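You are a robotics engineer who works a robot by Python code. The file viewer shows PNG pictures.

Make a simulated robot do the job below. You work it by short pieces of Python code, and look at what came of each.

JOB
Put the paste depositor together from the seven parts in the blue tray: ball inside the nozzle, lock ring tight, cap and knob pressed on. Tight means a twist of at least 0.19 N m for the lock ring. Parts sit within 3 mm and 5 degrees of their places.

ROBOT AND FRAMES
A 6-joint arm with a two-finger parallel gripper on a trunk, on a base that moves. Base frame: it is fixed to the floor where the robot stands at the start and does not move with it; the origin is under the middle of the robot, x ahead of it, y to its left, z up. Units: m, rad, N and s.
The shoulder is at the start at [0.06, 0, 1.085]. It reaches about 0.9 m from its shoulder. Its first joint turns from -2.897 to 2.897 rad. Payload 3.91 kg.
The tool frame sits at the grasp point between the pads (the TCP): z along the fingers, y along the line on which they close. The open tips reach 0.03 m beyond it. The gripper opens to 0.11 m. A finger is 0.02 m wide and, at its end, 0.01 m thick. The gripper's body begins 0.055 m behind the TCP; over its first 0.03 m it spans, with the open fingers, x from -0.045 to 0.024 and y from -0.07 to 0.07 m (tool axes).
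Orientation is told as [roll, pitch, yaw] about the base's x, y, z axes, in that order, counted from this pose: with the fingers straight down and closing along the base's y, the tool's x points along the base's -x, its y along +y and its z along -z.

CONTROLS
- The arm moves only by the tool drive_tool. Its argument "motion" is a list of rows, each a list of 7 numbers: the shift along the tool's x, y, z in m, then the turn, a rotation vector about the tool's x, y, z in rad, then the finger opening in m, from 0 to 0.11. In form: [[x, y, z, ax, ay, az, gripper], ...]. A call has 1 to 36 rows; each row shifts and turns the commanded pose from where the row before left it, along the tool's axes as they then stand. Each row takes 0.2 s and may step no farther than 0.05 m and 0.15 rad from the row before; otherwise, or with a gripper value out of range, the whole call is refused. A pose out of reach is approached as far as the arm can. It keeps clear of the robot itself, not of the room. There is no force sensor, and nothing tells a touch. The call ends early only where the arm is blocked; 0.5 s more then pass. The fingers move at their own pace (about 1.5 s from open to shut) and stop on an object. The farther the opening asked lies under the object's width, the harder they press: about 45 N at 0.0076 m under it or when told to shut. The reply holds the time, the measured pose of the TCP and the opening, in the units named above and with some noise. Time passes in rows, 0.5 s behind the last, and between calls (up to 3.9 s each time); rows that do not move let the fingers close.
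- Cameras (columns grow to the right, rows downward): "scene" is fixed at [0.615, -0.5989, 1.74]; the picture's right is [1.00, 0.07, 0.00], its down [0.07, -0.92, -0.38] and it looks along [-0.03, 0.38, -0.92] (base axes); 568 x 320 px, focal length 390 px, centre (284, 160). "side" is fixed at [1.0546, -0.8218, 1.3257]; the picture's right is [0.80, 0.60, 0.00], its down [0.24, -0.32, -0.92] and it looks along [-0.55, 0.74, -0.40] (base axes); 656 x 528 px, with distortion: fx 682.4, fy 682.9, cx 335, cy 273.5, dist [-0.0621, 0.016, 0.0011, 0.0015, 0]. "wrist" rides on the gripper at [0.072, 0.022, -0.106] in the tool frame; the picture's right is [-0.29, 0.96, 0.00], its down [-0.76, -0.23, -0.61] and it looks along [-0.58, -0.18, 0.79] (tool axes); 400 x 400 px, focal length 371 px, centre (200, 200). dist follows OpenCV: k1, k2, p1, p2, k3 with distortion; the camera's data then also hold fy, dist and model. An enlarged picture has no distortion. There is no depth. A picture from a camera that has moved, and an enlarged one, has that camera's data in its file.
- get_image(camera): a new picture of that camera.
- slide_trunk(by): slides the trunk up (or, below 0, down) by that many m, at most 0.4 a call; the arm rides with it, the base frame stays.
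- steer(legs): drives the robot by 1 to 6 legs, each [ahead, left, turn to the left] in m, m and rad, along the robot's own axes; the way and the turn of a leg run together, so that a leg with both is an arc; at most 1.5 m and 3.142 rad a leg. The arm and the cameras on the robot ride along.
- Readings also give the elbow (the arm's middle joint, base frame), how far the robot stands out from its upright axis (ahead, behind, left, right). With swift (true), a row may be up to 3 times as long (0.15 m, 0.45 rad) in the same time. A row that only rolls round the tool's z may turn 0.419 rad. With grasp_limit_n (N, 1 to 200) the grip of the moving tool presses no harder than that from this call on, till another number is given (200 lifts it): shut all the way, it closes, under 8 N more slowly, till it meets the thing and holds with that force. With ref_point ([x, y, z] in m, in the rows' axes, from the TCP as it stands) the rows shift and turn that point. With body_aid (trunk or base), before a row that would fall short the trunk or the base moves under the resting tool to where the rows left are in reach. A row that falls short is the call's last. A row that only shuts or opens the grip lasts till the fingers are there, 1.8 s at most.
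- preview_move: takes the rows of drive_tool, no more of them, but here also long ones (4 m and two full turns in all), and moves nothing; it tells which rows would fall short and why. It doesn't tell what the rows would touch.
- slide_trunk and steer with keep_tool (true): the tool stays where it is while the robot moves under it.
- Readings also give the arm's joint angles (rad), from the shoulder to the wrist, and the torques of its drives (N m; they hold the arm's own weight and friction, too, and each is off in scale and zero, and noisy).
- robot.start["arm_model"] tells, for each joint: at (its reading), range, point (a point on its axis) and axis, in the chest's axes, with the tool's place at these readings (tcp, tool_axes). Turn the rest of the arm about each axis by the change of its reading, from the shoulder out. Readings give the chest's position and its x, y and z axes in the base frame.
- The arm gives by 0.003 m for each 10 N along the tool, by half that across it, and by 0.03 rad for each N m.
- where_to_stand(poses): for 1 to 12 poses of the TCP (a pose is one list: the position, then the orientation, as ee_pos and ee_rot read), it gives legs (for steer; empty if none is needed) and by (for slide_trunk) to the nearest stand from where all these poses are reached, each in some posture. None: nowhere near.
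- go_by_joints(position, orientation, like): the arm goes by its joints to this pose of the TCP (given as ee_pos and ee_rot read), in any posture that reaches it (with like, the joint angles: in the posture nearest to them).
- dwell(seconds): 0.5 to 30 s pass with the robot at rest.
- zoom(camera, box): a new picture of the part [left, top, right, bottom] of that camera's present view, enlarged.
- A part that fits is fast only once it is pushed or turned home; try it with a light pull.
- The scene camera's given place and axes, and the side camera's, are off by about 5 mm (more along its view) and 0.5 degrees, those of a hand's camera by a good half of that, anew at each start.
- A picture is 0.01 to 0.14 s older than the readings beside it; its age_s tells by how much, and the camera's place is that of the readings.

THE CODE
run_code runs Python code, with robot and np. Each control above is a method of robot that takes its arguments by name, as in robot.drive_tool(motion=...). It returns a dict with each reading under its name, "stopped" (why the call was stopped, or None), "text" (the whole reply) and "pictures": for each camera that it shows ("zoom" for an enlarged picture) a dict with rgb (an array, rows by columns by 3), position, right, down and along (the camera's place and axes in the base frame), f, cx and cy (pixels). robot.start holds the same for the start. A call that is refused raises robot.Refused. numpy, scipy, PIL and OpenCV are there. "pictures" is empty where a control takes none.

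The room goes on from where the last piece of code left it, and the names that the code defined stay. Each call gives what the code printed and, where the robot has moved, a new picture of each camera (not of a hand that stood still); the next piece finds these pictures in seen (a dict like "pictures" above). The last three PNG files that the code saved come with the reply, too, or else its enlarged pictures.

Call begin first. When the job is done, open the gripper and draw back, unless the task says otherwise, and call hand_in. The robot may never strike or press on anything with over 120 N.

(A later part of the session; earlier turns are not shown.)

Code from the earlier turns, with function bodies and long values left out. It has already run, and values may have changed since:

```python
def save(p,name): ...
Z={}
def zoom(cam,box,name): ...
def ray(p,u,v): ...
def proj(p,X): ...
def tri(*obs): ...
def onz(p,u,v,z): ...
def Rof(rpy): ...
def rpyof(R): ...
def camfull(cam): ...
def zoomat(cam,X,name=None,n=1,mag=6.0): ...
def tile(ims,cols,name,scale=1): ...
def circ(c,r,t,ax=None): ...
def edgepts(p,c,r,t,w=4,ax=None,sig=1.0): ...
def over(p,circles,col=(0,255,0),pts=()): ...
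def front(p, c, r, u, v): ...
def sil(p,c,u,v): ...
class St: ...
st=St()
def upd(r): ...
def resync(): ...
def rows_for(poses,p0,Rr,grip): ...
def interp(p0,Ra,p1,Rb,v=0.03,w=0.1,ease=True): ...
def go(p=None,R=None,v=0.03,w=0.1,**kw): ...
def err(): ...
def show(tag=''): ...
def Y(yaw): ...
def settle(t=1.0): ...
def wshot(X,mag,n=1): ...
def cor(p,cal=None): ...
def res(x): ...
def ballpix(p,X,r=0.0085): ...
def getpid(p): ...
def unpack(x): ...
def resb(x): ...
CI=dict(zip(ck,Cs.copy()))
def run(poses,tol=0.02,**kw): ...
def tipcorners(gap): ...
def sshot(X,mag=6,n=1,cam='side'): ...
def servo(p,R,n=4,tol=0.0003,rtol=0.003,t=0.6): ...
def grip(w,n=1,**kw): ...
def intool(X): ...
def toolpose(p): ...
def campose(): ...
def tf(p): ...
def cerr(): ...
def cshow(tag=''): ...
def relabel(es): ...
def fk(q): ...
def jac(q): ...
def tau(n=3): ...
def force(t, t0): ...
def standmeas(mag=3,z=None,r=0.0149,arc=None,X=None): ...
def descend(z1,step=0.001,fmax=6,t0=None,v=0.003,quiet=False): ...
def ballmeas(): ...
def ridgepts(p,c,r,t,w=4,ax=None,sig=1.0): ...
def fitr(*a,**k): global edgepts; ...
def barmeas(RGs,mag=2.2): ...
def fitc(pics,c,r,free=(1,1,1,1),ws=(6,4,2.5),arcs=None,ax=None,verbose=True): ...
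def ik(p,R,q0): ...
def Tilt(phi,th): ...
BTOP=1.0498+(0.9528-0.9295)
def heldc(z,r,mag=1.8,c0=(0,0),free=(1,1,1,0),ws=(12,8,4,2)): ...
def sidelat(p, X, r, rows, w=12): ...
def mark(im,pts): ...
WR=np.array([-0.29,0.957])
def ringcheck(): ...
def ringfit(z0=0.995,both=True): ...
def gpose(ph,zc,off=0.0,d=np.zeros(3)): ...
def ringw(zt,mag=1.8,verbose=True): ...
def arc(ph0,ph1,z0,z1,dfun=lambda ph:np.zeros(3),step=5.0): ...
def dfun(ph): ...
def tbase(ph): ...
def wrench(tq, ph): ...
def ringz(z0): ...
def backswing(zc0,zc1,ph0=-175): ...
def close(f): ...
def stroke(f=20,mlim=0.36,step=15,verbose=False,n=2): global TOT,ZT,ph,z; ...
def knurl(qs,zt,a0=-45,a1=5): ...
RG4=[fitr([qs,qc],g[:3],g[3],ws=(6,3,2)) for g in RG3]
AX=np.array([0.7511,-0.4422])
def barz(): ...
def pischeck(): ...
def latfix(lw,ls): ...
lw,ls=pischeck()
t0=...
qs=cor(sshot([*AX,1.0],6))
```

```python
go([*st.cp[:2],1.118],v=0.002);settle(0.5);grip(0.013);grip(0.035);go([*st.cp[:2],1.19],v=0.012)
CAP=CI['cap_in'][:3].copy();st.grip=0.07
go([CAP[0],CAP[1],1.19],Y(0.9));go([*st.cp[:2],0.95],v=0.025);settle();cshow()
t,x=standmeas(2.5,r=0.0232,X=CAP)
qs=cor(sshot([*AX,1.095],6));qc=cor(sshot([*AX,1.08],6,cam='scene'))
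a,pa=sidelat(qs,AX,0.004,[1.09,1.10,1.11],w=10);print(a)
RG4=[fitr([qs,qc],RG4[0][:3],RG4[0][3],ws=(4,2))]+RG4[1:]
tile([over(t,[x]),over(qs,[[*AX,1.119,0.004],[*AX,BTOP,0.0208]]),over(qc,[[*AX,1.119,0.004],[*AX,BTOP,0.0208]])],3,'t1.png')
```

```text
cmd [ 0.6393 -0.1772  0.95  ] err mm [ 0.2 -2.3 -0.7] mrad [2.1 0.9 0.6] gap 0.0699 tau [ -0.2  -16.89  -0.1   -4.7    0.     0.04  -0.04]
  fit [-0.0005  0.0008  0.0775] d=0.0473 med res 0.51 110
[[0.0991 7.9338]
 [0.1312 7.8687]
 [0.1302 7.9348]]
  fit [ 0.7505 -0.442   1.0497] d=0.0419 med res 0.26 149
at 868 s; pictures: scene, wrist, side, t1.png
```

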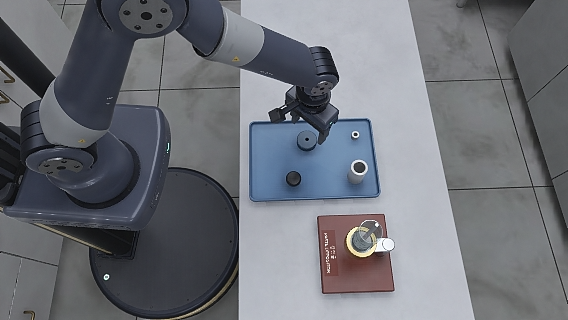

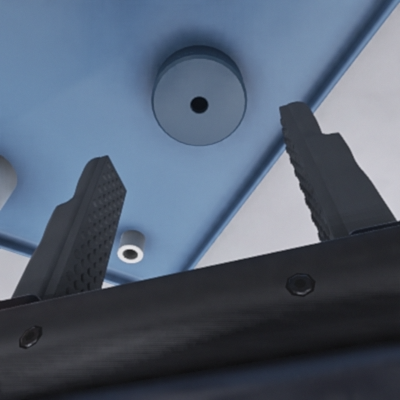

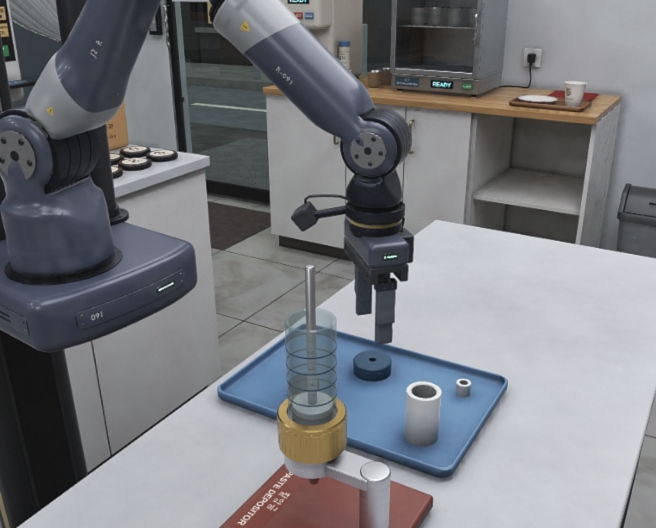

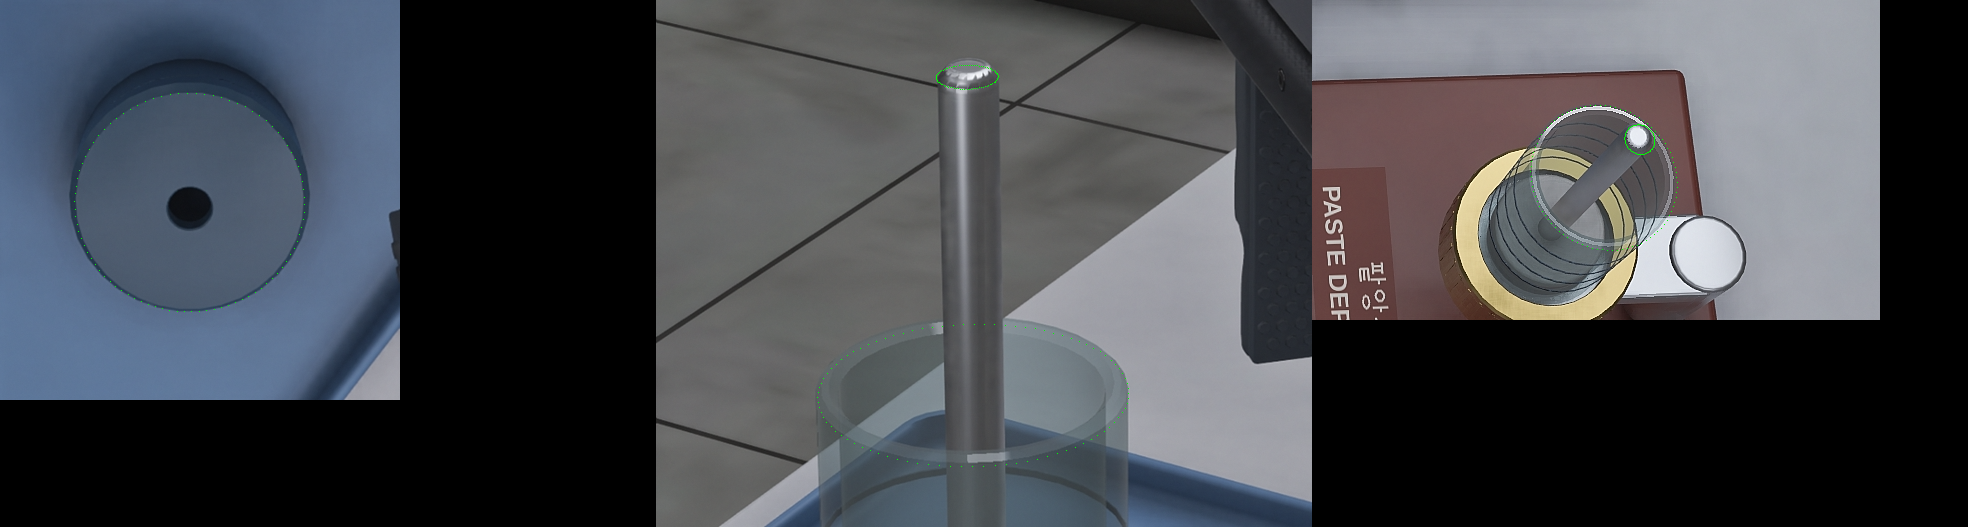

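```python
RT,e=tri((qs,312.5,67),(qc,325.5,135.5));print('rod top',RT,e)
go(st.cp+st.cR@[x[0],x[1]+0.0003,0]);go([*st.cp[:2],0.8895],v=0.008);settle();cshow()
t,x=standmeas(3,r=0.0047,X=CAP)
assert np.abs(x[:2]).max()<0.002
grip(0.057);grip(0.0,1,grasp_limit_n=7);settle();grip(0.0,1,grasp_limit_n=40);settle(0.5);cshow('closed')
t,x=standmeas(3,r=0.0047,X=CAP)
go(st.cp+[0,0,0.015],v=0.004);settle();cshow()
t,xc=heldc(x[2],0.0047,2,x[:2],free=(1,1,0,1),ws=(4,2))
xo=fitc([t],xc[:3],0.0234,free=(1,1,0,1),ws=(4,2))
qs=cor(sshot(CAP+[0,0,0.01],6))
tile([over(t,[xc,xo]),qs['rgb']],2,'t1.png')
```

```text
rod top [ 0.7504 -0.4412  1.1199] [np.float64(0.00014264461259158294), np.float64(0.00014264461259157134)]
 cmd [ 0.6387 -0.1761  0.8895] err mm [ 0.7 -0.8 -0.4] mrad [ 1.7  0.1 -1.1] gap 0.0699 tau [ -0.16 -17.8   -0.25  -4.1    0.     0.04  -0.03]
  fit [0.0006 0.0001 0.0172] d=0.0092 med res 0.24 104
closed cmd [ 0.6387 -0.1761  0.8895] err mm [-0.2  0.2  0.6] mrad [ 0.1 -2.7 -0.8] gap 0.0481 tau [ -0.05 -16.65  -0.22  -3.34  -0.08   0.12  -0.05]
  fit [-0.0003 -0.0004  0.0182] d=0.0097 med res 0.21 99
 cmd [ 0.6387 -0.1761  0.9045] err mm [ 0.1 -1.4 -0.7] mrad [-2.5 -2.7  0.5] gap 0.0481 tau [  0.   -17.57  -0.13  -4.23   0.01   0.04  -0.05]
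  fit [-0.0001 -0.0004  0.0182] d=0.0096 med res 0.40 120
  fit [-0.0004 -0.0004  0.0182] d=0.0474 med res 0.26 106
at 879 s; pictures: scene, wrist, side, t1.png
```

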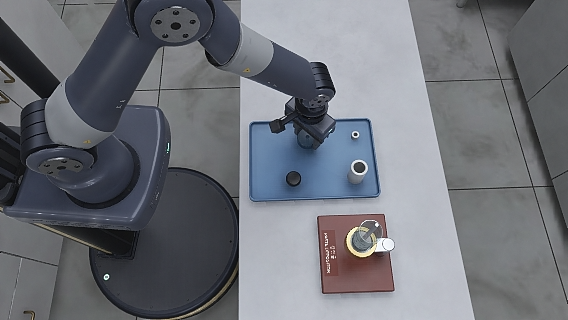

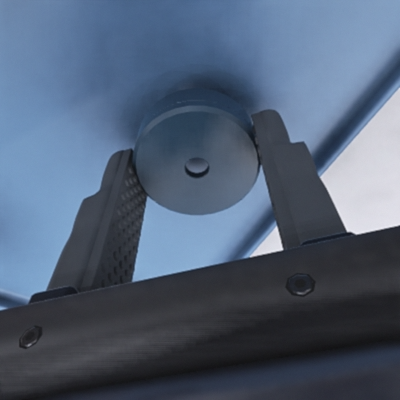

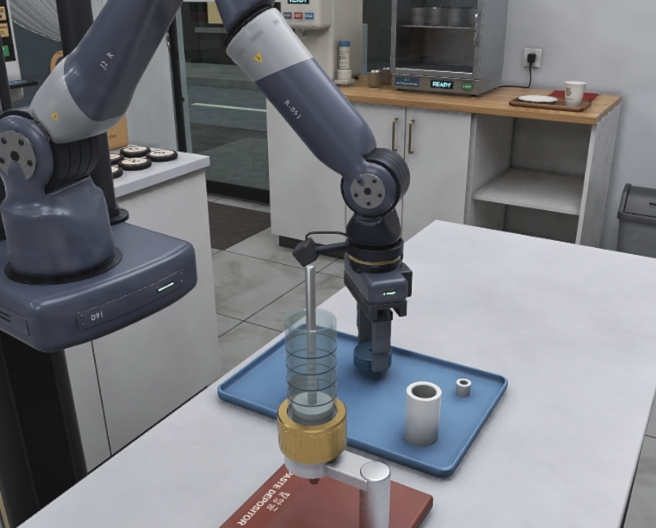

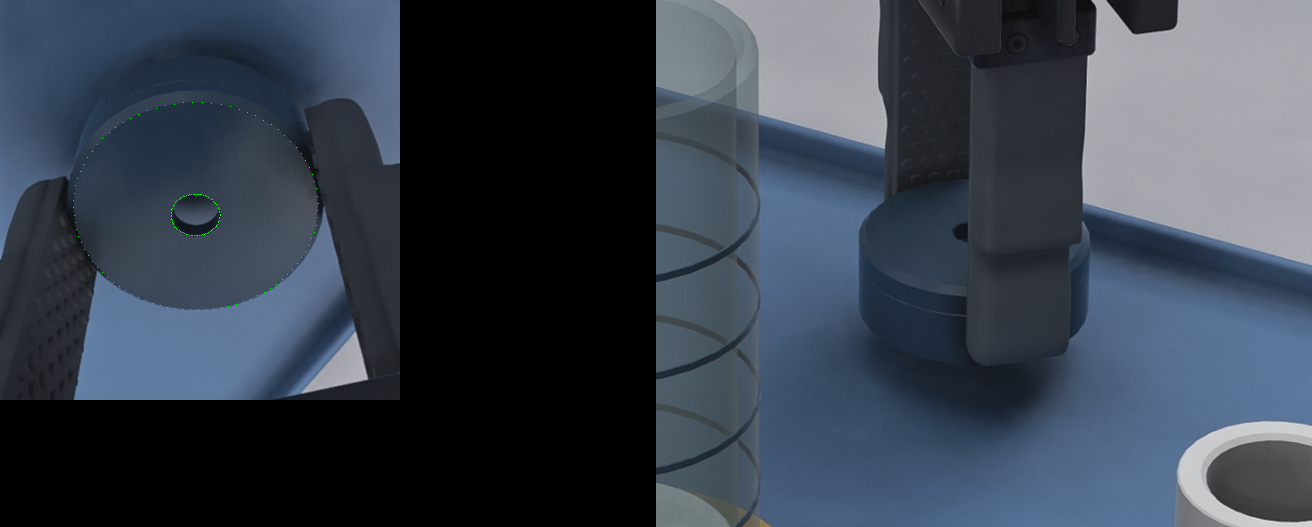

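```python
go([*st.cp[:2],1.225],v=0.025);go([0.7500,-0.4403,1.225],v=0.02);settle();cshow()
def rodw():
    q=wshot(RT,5);t=tf(q);p,R=toolpose(q);c=R.T@(RT-p)
    xr=fitc([t],c+[0,0,0.0012],0.004,free=(1,1,0,0),ws=(14,8,4,2));return t,xr
def barw():
    q=wshot([*AX,1.04],3);t=tf(q);p,R=toolpose(q)
    xb=np.array([fitr([t],R.T@(np.r_[0.7506,-0.442,g[2]]-p),g[3],free=(1,1,0,0),ws=(10,6,3,2)) for g in RG4[:3]]);return t,xb
t,xr=rodw();t2,xb=barw()
print('rod - barrel lateral',(xr[:2]-xb[:2,:2].mean(0))@WR*1e3,'cap - rod',(xo[:2]-xr[:2])@WR*1e3)
tile([over(t,[xr]),over(t2,xb)],2,'t1.png')
```

```text
cmd [ 0.75   -0.4403  1.225 ] err mm [ 1.1 -2.5 -1.6] mrad [-1.7 -2.8 -1.3] gap 0.0481 tau [ -0.24 -19.03  -0.07  -7.23   0.     0.03  -0.05]
  fit [-0.0017  0.0012  0.1047] d=0.0080 med res 0.75 40
  fit [0.0002 0.0015 0.1737] d=0.0419 med res 0.27 103
  fit [0.0002 0.0015 0.1885] d=0.0419 med res 0.25 94
  fit [0.0003 0.0016 0.2034] d=0.0419 med res 0.38 95
rod - barrel lateral 0.2861794326184168 cap - rod -1.9582286440000618
at 887 s; pictures: scene, wrist, side, t1.png
```

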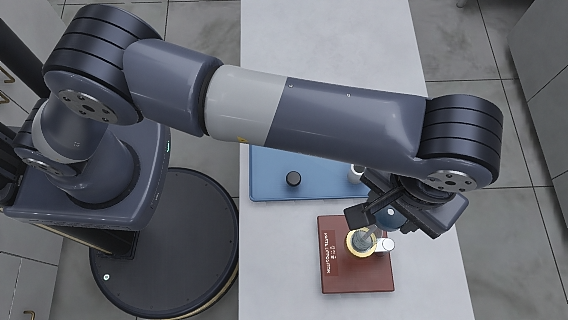

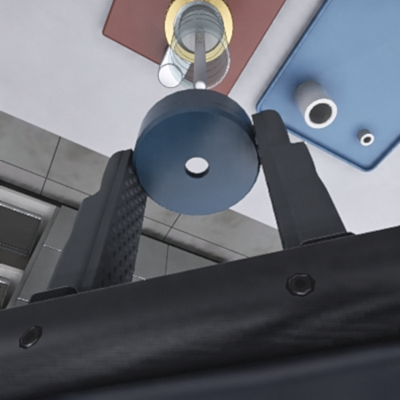

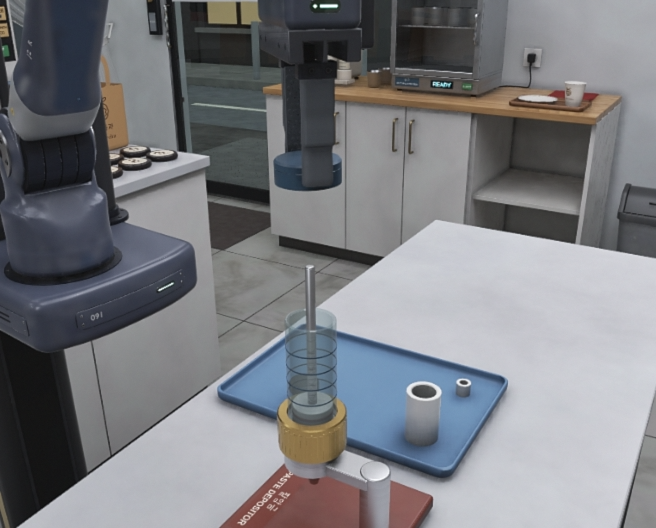

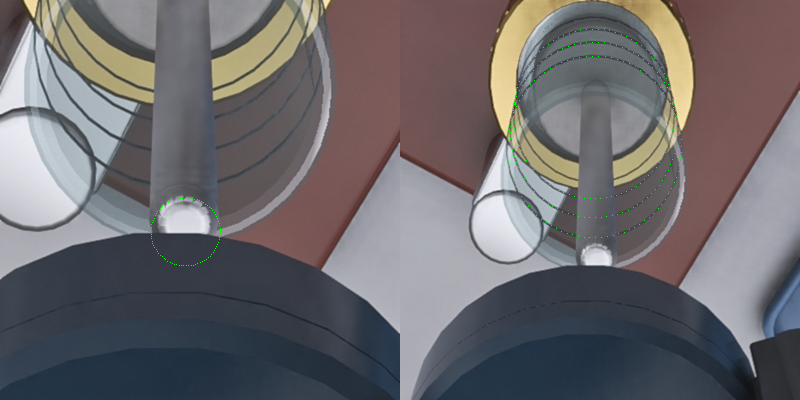

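```python
go(st.cp+latfix(-0.0016,0));go([*st.cp[:2],1.153],v=0.008);settle();cshow()
def capcheck():
    p,R=campose()
    t2,xb=barw()
    lw=(xo[:2]-xb[1:,:2].mean(0))@WR-0.00015
    qs=cor(sshot([*AX,p[2]-0.04],6))
    a,pa=sidelat(qs,RT,0.0245,p[2]-np.array([0.023,0.026,0.029]),w=16);b,pb=sidelat(qs,RT,0.004,[1.095,1.09,1.085],w=8)
    print('wrist lat %.2f'%(lw*1e3),'cap',a.round(2).tolist(),'rod',b.round(2).tolist())
    t=tf(wshot(p+R@[0,0,0.02],5))
    tile([t['rgb'],over(t2,xb),mark(qs['rgb'],pa+pb)],3,'t1.png')
    return lw,(np.median(a[:,0])-np.median(b[:,0]))*1e-3
lw,ls=capcheck()
```

```text
fix mm [-1.003   1.2517]
 cmd [ 0.749 -0.439  1.153] err mm [-0.4 -2.4  1.1] mrad [-0.4 -3.8  1.7] gap 0.0481 tau [ -0.2  -18.98  -0.13  -7.07   0.     0.03  -0.06]
  fit [ 0.0002 -0.0017  0.1044] d=0.0419 med res 0.27 75
  fit [ 0.0002 -0.0016  0.1192] d=0.0419 med res 0.48 73
  fit [ 0.0002 -0.0015  0.1342] d=0.0419 med res 0.54 82
wrist lat 1.11 cap [[-0.37, 49.67], [-0.35, 49.64], [-0.29, 49.77]] rod [[-0.2, 7.41], [-0.17, 7.4], [-0.2, 7.34]]
at 891 s; pictures: scene, wrist, side, t1.png
```

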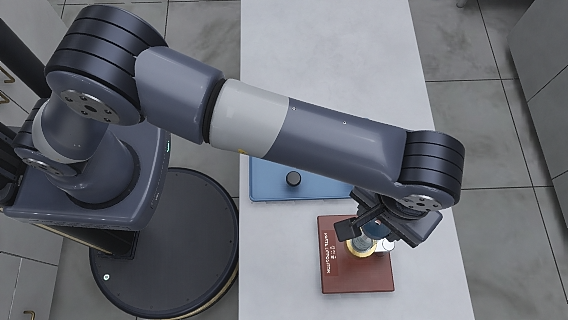

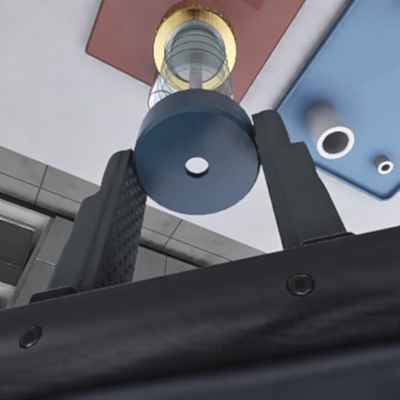

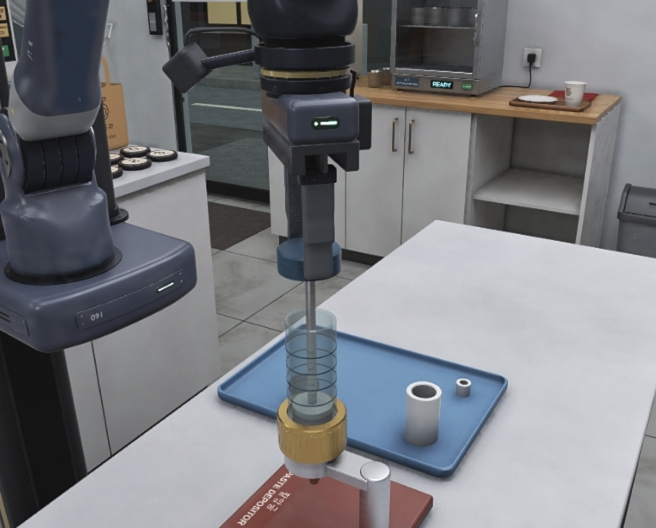

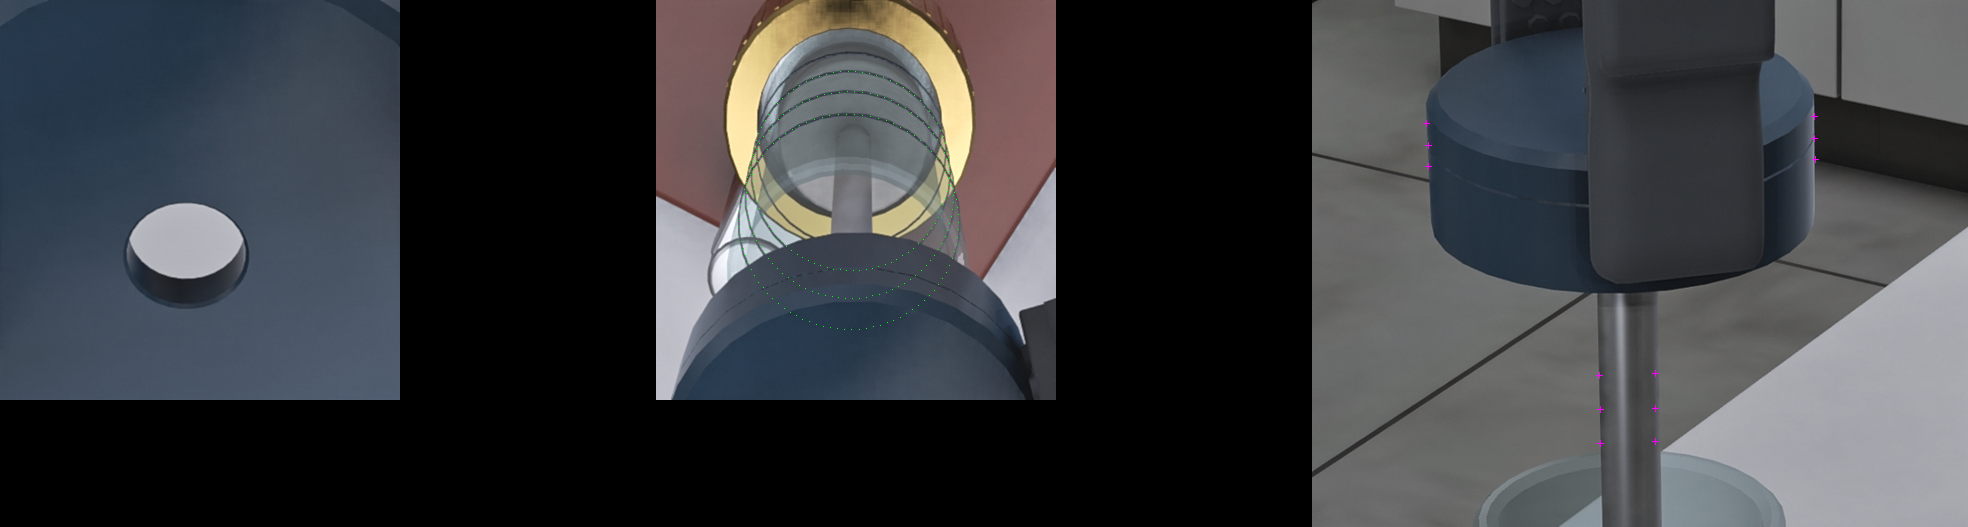

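```python
go(st.cp+latfix(0.0014,-0.0004),v=0.002);go([*st.cp[:2],1.147],v=0.003);settle()
lw,ls=capcheck()
if abs(lw)<0.0008 and abs(ls)<0.0008:
    t0=tau(3);descend(1.133,0.0015,fmax=3,t0=t0)
    p,R=campose();save(wshot(p+R@[0,0,0.02],4),'t2.png')
```

```text
fix mm [ 1.2074 -0.8668]
  fit [ 0.0006 -0.0003  0.0969] d=0.0419 med res 0.26 67
  fit [ 0.0007 -0.0002  0.1117] d=0.0419 med res 0.27 73
  fit [ 0.0006 -0.0001  0.1267] d=0.0419 med res 0.26 81
wrist lat -0.08 cap [[0.18, 49.81], [0.2, 49.84], [0.21, 49.81]] rod [[0.03, 7.93], [-0.13, 7.54], [-0.2, 7.33]]
z cmd 1.1455 meas 1.1464 xy err [ 1.  -1.2] F [-0.3  0.1  0.1] gap 0.0481
z cmd 1.1440 meas 1.1441 xy err [ 0.  -1.4] F [0.  0.2 0.1] gap 0.0481
z cmd 1.1425 meas 1.1428 xy err [ 0.1 -0.7] F [ 0.2  0.2 -0.1] gap 0.0481
z cmd 1.1410 meas 1.1405 xy err [-0.1 -1.2] F [-0.2  0.1  0.1] gap 0.0481
z cmd 1.1395 meas 1.1403 xy err [ 1.5 -1.3] F [0.2 0.2 0.2] gap 0.0481
z cmd 1.1380 meas 1.1378 xy err [-1.  -2.1] F [0.1 0.2 0.1] gap 0.0481
z cmd 1.1365 meas 1.1372 xy err [-0.9 -1.8] F [-0.4  0.2  0.3] gap 0.0481
z cmd 1.1350 meas 1.1350 xy err [ 0.1 -1. ] F [ 0.3  0.2 -0.1] gap 0.0481
z cmd 1.1335 meas 1.1335 xy err [ 1.3 -2. ] F [ 0.3  0.1 -0.1] gap 0.0481
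z cmd 1.1330 meas 1.1316 xy err [ 0.7 -1.9] F [-0.2  0.1  0. ] gap 0.0481
at 906 s; pictures: scene, wrist, side, t1.png, t2.png
```

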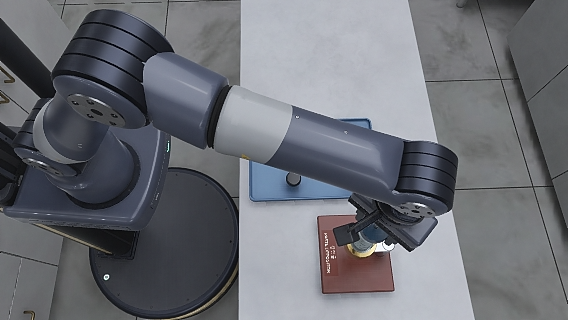

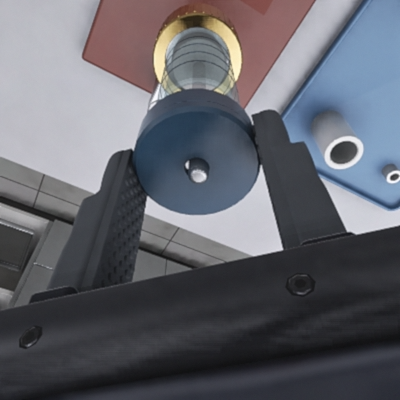

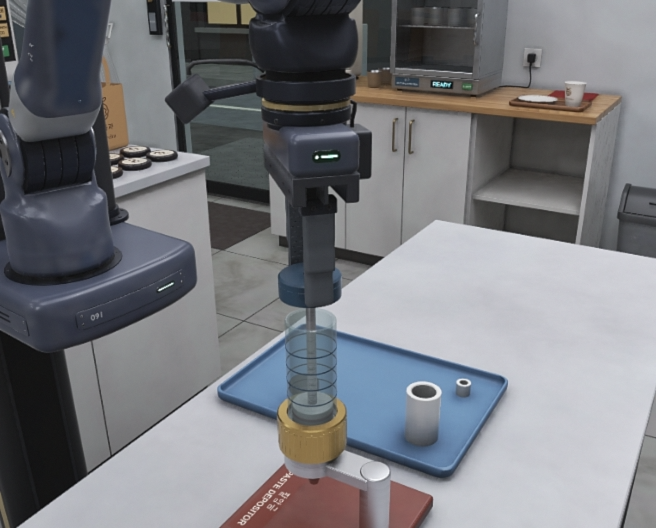

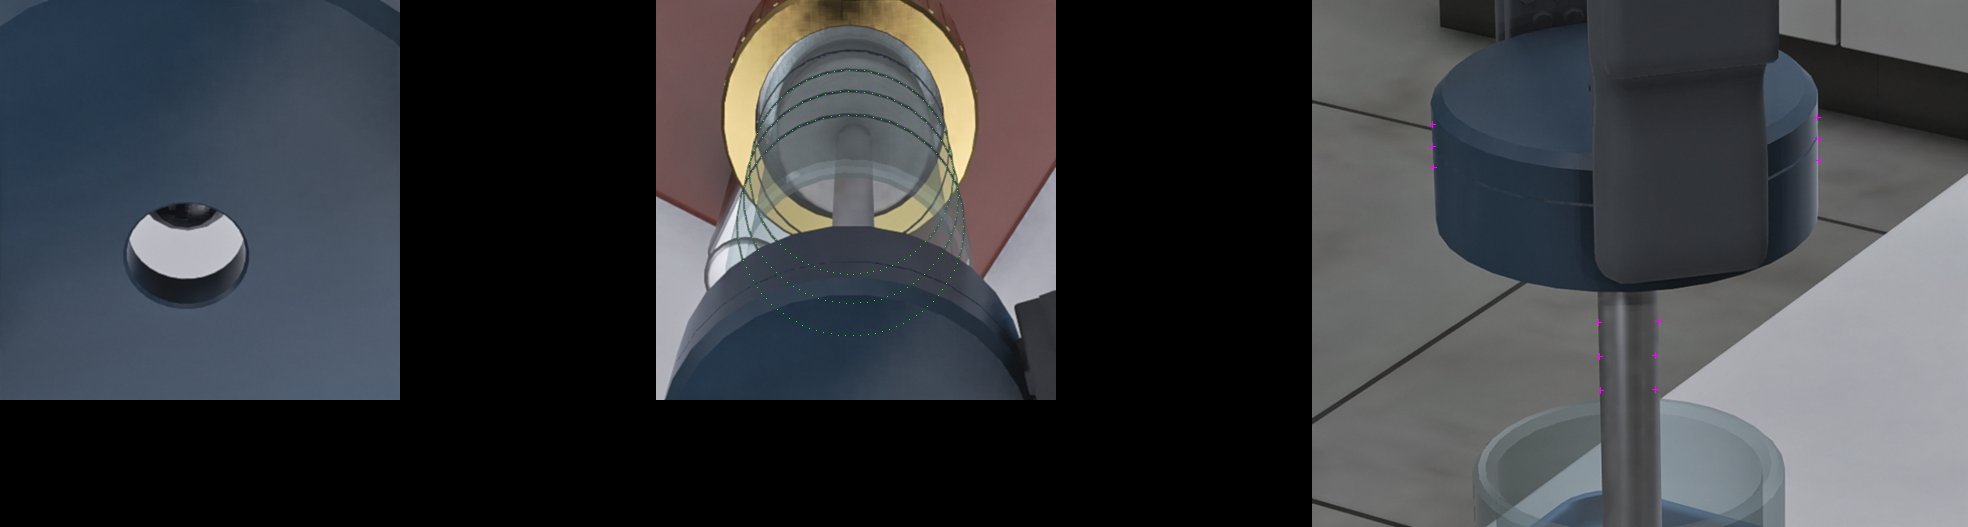

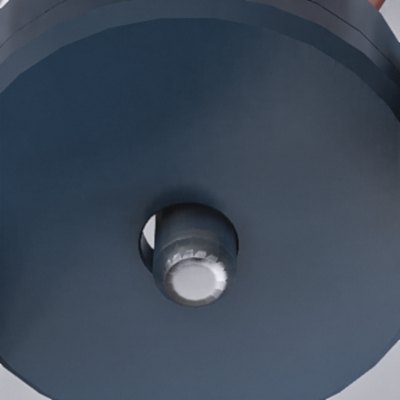

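```python
go([*st.cp[:2],1.1105],v=0.004);settle()
p,R=campose();t2,xb=barw();lw=(xo[:2]-xb[1:,:2].mean(0))@WR
qs=cor(sshot([*AX,1.075],6))
a,pa=sidelat(qs,AX,0.0245,p[2]-np.array([0.023,0.026,0.029]),w=16);b,pb=sidelat(qs,AX,0.0208,[1.062,1.058,1.054],w=8)
ls=(np.median(a[:,0])-np.median(b[:,0]))*1e-3;print(lw,ls)
go(st.cp+0.7*latfix(lw,ls));t0=tau(3)
descend(1.092,0.001,fmax=12,t0=t0)
qs2=cor(sshot([*AX,1.075],6))
tile([mark(qs['rgb'],pa+pb),qs2['rgb']],2,'t1.png')
```

```text
fit [ 0.0002 -0.0007  0.0607] d=0.0419 med res 0.22 49
  fit [ 0.0003 -0.0006  0.0756] d=0.0419 med res 0.27 57
  fit [ 0.0003 -0.0005  0.0905] d=0.0419 med res 0.31 62
0.00035480252140301704 0.00012124752435598363
fix mm [ 0.1224 -0.3468]
z cmd 1.1095 meas 1.1084 xy err [ 1.  -0.9] F [ 0.2  0.1 -0.2] gap 0.0481
z cmd 1.1085 meas 1.1090 xy err [ 0.1 -3.1] F [ 0.5 -0.1 -0.3] gap 0.0481
z cmd 1.1075 meas 1.1075 xy err [-0.3 -3.2] F [0.1 0.  0.1] gap 0.0481
z cmd 1.1065 meas 1.1070 xy err [-0.3 -1.7] F [-0.1 -0.2 -0.1] gap 0.0481
z cmd 1.1055 meas 1.1058 xy err [-1.  -1.3] F [-0.1 -0.2 -0.2] gap 0.0481
z cmd 1.1045 meas 1.1051 xy err [-1. -2.] F [ 0.3 -0.  -0.2] gap 0.0481
z cmd 1.1035 meas 1.1041 xy err [ 0.9 -0.9] F [ 0.1 -1.   0. ] gap 0.0481
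z cmd 1.1025 meas 1.1023 xy err [ 0.5 -1.9] F [ 0.2 -0.9  0.5] gap 0.0481
z cmd 1.1015 meas 1.1014 xy err [ 0.3 -0. ] F [ 0.2 -0.8 -0.2] gap 0.0481
z cmd 1.1005 meas 1.1014 xy err [-0.  -1.4] F [ 0.1 -0.5  0.1] gap 0.0481
z cmd 1.0995 meas 1.0993 xy err [-1.6 -0.3] F [-0.  -0.2  0.3] gap 0.0481
z cmd 1.0985 meas 1.0991 xy err [ 0.5 -1.5] F [ 0.1 -0.5 -0.1] gap 0.0481
z cmd 1.0975 meas 1.0980 xy err [-0.2 -1.4] F [0.1 0.5 2.7] gap 0.0481
z cmd 1.0965 meas 1.0980 xy err [-0.2 -1.3] F [-0.6  0.2  3.6] gap 0.0481
z cmd 1.0955 meas 1.0980 xy err [-0.1 -1.3] F [-0.9  0.   5.4] gap 0.0481
z cmd 1.0945 meas 1.0980 xy err [-0.2 -1.3] F [-0.  -0.1  7.1] gap 0.0481
z cmd 1.0935 meas 1.0980 xy err [-0.2 -1.3] F [-0.5 -0.1  6.8] gap 0.0481
z cmd 1.0925 meas 1.0981 xy err [-0.1 -1.4] F [ 0.3 -0.9  9. ] gap 0.0481
z cmd 1.0920 meas 1.0981 xy err [-0.1 -1.5] F [-0.2 -0.5 10.4] gap 0.0481
at 928 s; pictures: scene, wrist, side, t1.png
```

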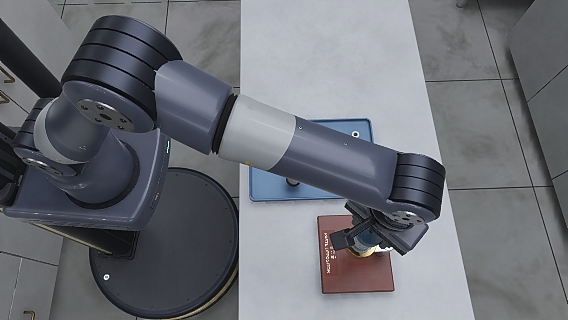

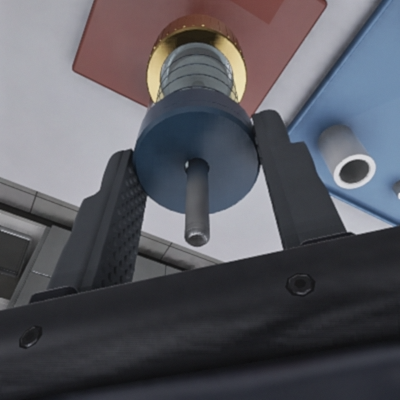

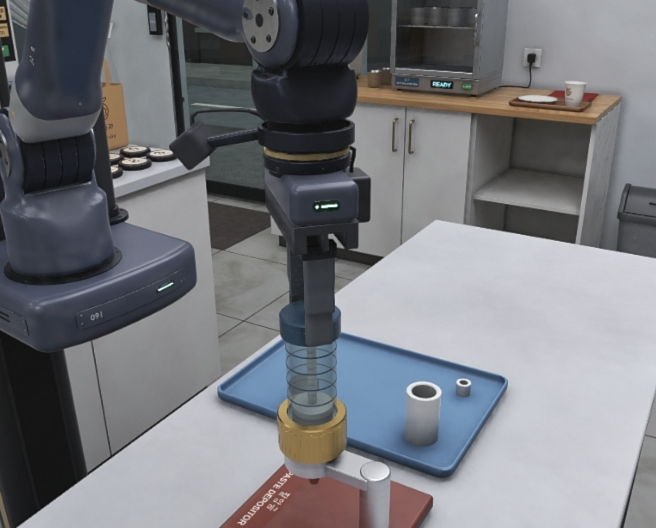

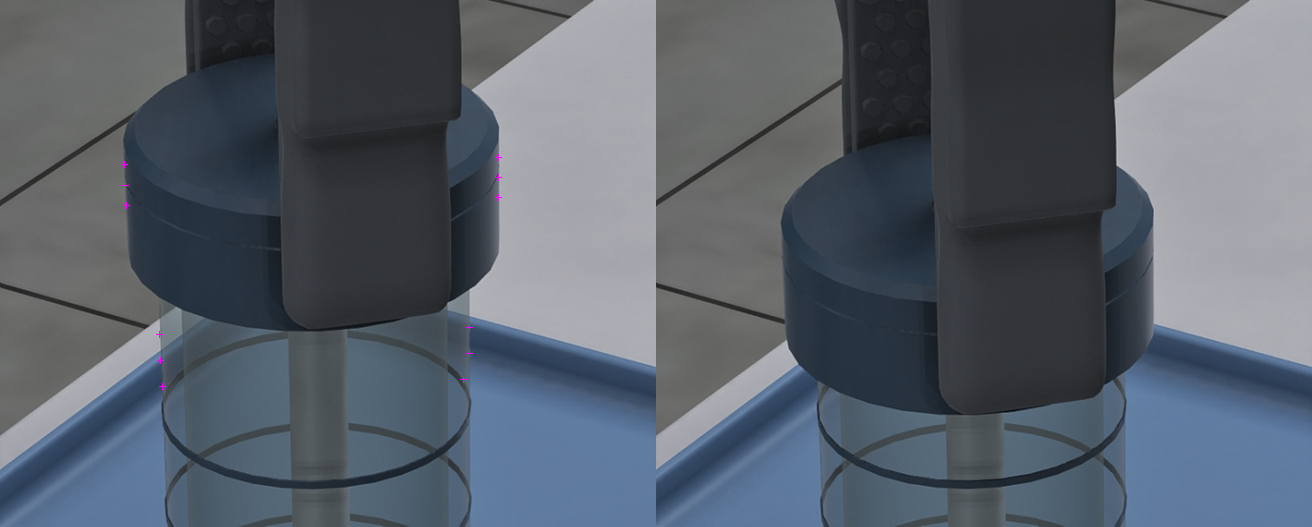

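```python
def capz(z0=1.0802):
    qs=cor(sshot([*AX,1.075],6))
    x=fitc([qs],[0.7507,-0.442,z0],0.0234,free=(0,0,1,0),ws=(10,5,3,2),verbose=False,arcs=[np.radians(np.r_[np.linspace(-130,-70,25),np.linspace(135,220,35),np.linspace(20,60,15)])]);return qs,x
qs,x=capz();print(x)
for k in range(5):
    go(st.cp-[0,0,0.0015]);f=force(tau(2),t0);qs,x=capz(x[2]);p,R=campose();t,xh=heldc(0.018,0.0234,2,xo[:2],ws=(8,4,2))
    print('cmd %.4f meas %.4f cap %.5f'%(st.cp[2],p[2],x[2]),f.round(1))
    if f[2]>32: break
save({'rgb':over(qs,[x])},'t1.png')
```

```text
[ 0.7507 -0.442   1.0806  0.0234]
  fit [ 0.0005 -0.0001  0.0166] d=0.0468 med res 0.37 104
cmd 1.0905 meas 1.0976 cap 1.08066 [-0.2 -1.9 14.2]
  fit [ 0.0005 -0.0001  0.0166] d=0.0468 med res 0.36 102
cmd 1.0890 meas 1.0976 cap 1.08066 [-0.  -1.9 17.9]
  fit [ 0.0005 -0.0001  0.0166] d=0.0468 med res 0.32 103
cmd 1.0875 meas 1.0975 cap 1.08066 [-0.2 -2.2 19.8]
  fit [ 0.0005 -0.0001  0.0167] d=0.0468 med res 0.30 104
cmd 1.0860 meas 1.0975 cap 1.08057 [ 0.  -0.8 21.3]
  fit [ 0.0004 -0.0002  0.0167] d=0.0468 med res 0.34 102
cmd 1.0845 meas 1.0993 cap 1.08054 [-0.2 -0.5 25. ]
at 935 s; pictures: scene, wrist, side, t1.png
```

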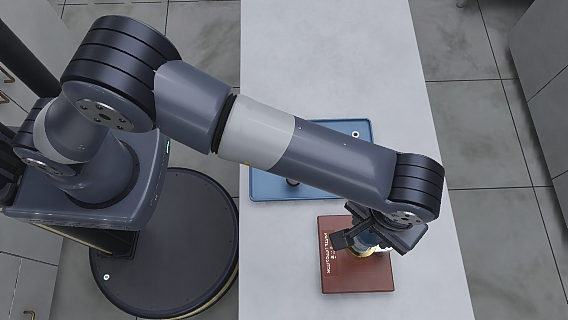

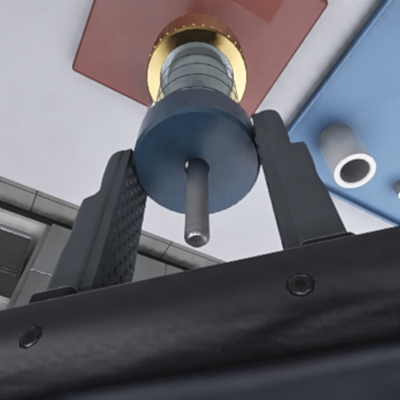

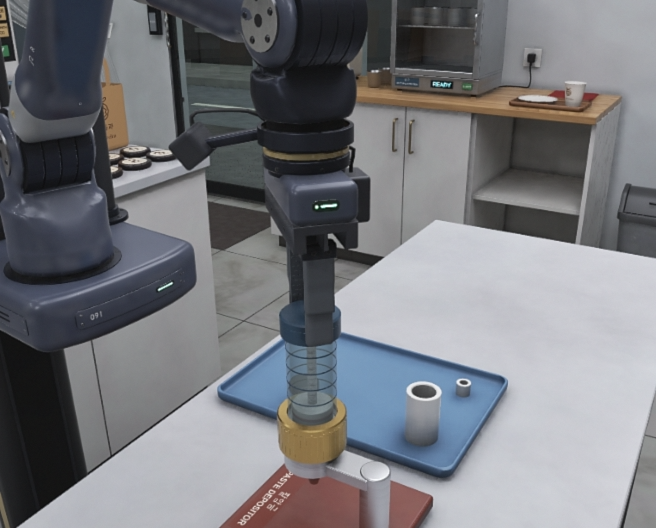

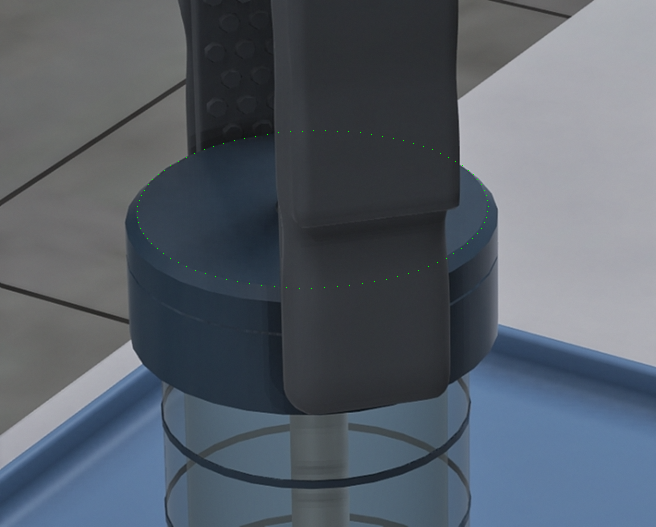

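```python
go([*st.cp[:2],1.098],v=0.003);settle();print(force(tau(2),t0).round(1),capz(1.0806)[1][2])
for k in range(3):
    go(st.cp+[0,0,0.0008]);f=force(tau(2),t0);qs,x=capz(1.0806);print('cmd %.4f cap %.5f'%(st.cp[2],x[2]),f.round(1))
    if f[2]<-4.5: break
save({'rgb':over(qs,[x])},'t1.png')
```

```text
[ 0.4 -0.5  1.9] 1.0806451817560518
cmd 1.0988 cap 1.08065 [ 0.4 -0.5  2. ]
cmd 1.0996 cap 1.08084 [-0.8 -0.4 -2.7]
cmd 1.1004 cap 1.08083 [ 0.4 -0.8 -7. ]
at 944 s; pictures: scene, wrist, side, t1.png
```

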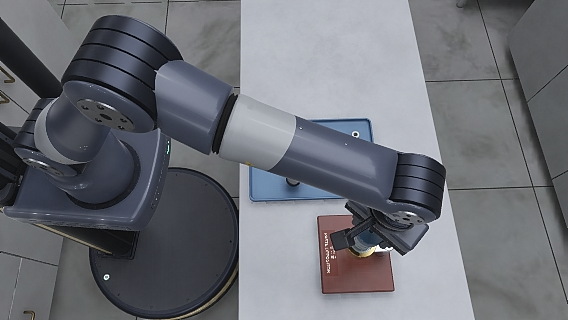

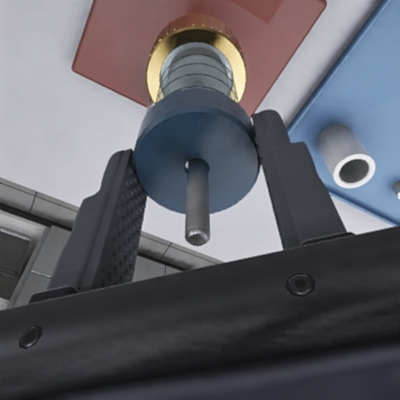

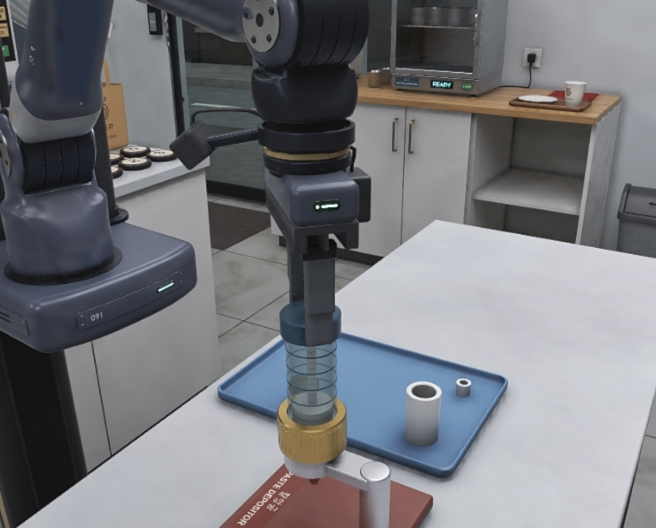

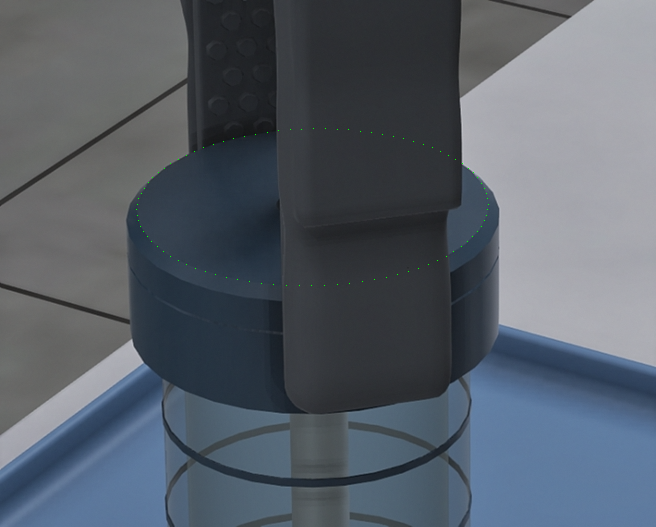

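```python
go([*st.cp[:2],1.091],v=0.002);print(force(tau(2),t0).round(1));go([*st.cp[:2],1.0985],v=0.003);settle(0.5)
grip(0.055);grip(0.07);go([*st.cp[:2],1.19],v=0.012)
go([0.60,-0.18,1.19],Y(0.9));settle()
KN=np.array([0.613,-0.2835,0.885])
qs=cor(Z['S_knob']);qc=cor(sshot(KN,6,cam='scene'));qc0=cor(Z['C_knob'])
KT,e=tri((qs,329,207),(qc0,286,153));print(KT,e)
a,pa=sidelat(qs,KT,0.0167,[0.879,0.877,0.875],w=8);b,pb=sidelat(qs,KT,0.01,[0.862,0.859],w=8);print(a,b,'head bot',front(qs,KT,0.0165,330,311),'stem bot',front(qs,KT,0.01,331,371))
qr=cor(sshot([*AX,1.10],6));qrc=cor(sshot([*AX,1.10],6,cam='scene'))
tile([mark(qs['rgb'],pa+pb),over(qc,[[*KT[:2],0.881,0.0168]]),over(qr,[[*RT,0.003]]),over(qrc,[[*RT,0.003]])],2,'t1.png')
```

```text
[ 0.9 -0.3 14.3]
[ 0.613  -0.286   0.8864] [np.float64(0.0005002221569657037), np.float64(0.0005002221569657964)]
[[ 0.3278 35.6426]
 [ 0.3781 35.5449]
 [ 0.3533 35.4968]] [[ 0.3795 21.4623]
 [ 0.4811 21.4647]] head bot 0.8730422726263787 stem bot 0.8545042186020733
at 956 s; pictures: scene, wrist, side, t1.png
```

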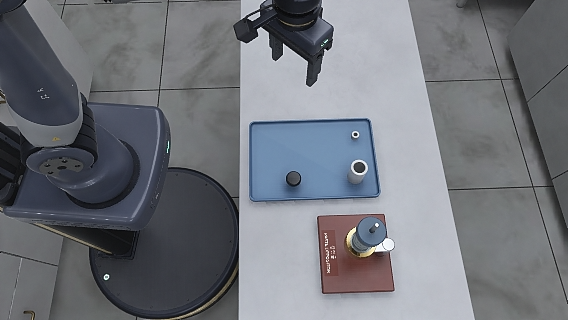

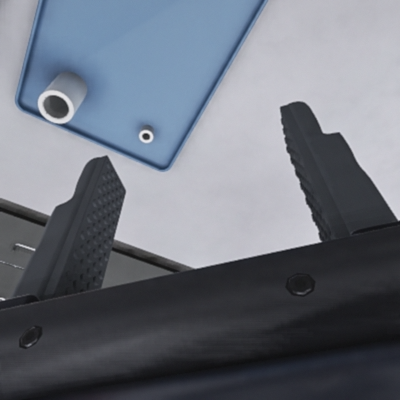

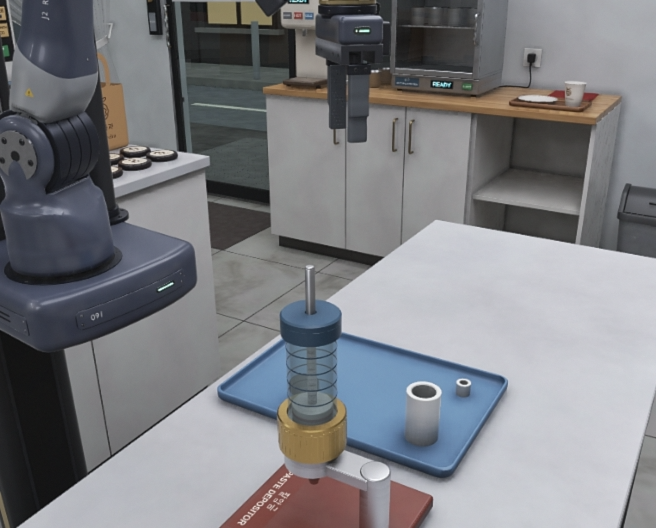

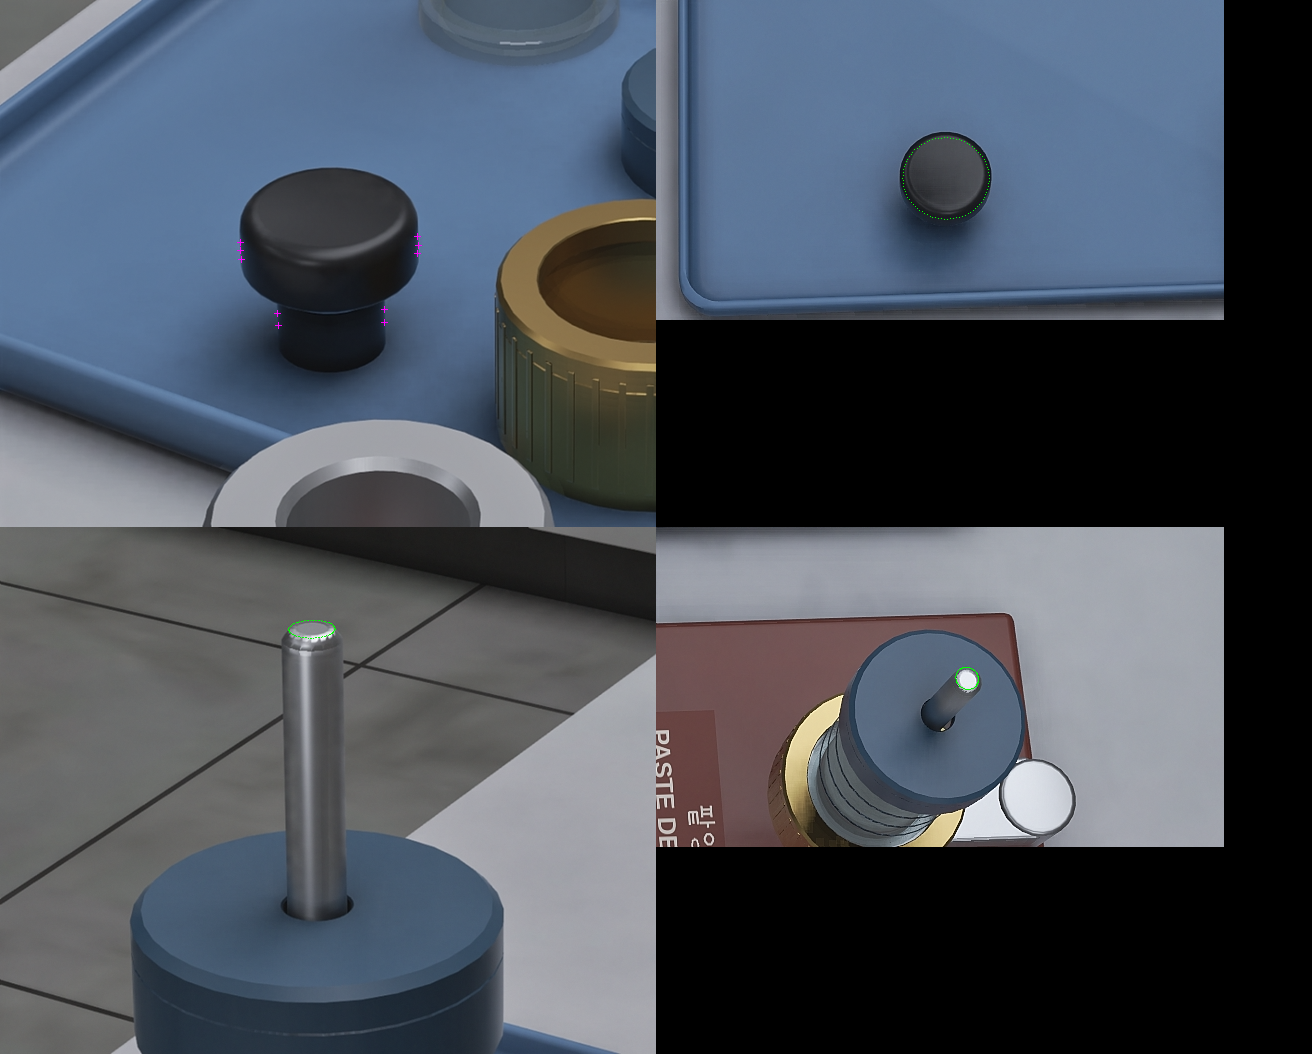

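```python
KT=np.array([0.6128,-0.2850,0.8862])
st.grip=0.06
go([KT[0],KT[1]+0.001,1.10]);go([*st.cp[:2],0.945],v=0.02);settle();cshow()
FAR=np.radians(np.linspace(100,300,70))
t,x=standmeas(3,r=0.0172,X=KT-[0,0,0.002],arc=FAR);im1=over(t,[x])
assert np.abs(x[:2]).max()<0.004
go(st.cp+st.cR@[x[0],x[1]+0.0003,0]);go([*st.cp[:2],0.900],v=0.008);settle();cshow()
t,x=standmeas(2.5,r=0.0172,X=KT-[0,0,0.002],arc=FAR)
qs=cor(sshot(KT,6))
tile([im1,over(t,[x]),qs['rgb']],3,'t1.png')
```

```text
cmd [ 0.6128 -0.284   0.945 ] err mm [-0.3 -2.1 -0.5] mrad [-1.3 -0.6 -0.7] gap 0.06 tau [ -0.31 -15.05  -0.15  -4.11   0.     0.04  -0.03]
  fit [0.0003 0.0012 0.0603] d=0.0352 med res 0.23 70
 cmd [ 0.6114 -0.2834  0.9   ] err mm [ 0.2 -1.2 -0.5] mrad [-1.8 -0.6  0.6] gap 0.06 tau [ -0.21 -15.93  -0.09  -3.32  -0.02   0.05  -0.05]
  fit [ 0.0007 -0.001   0.0152] d=0.0348 med res 0.39 70
at 965 s; pictures: scene, wrist, side, t1.png
```

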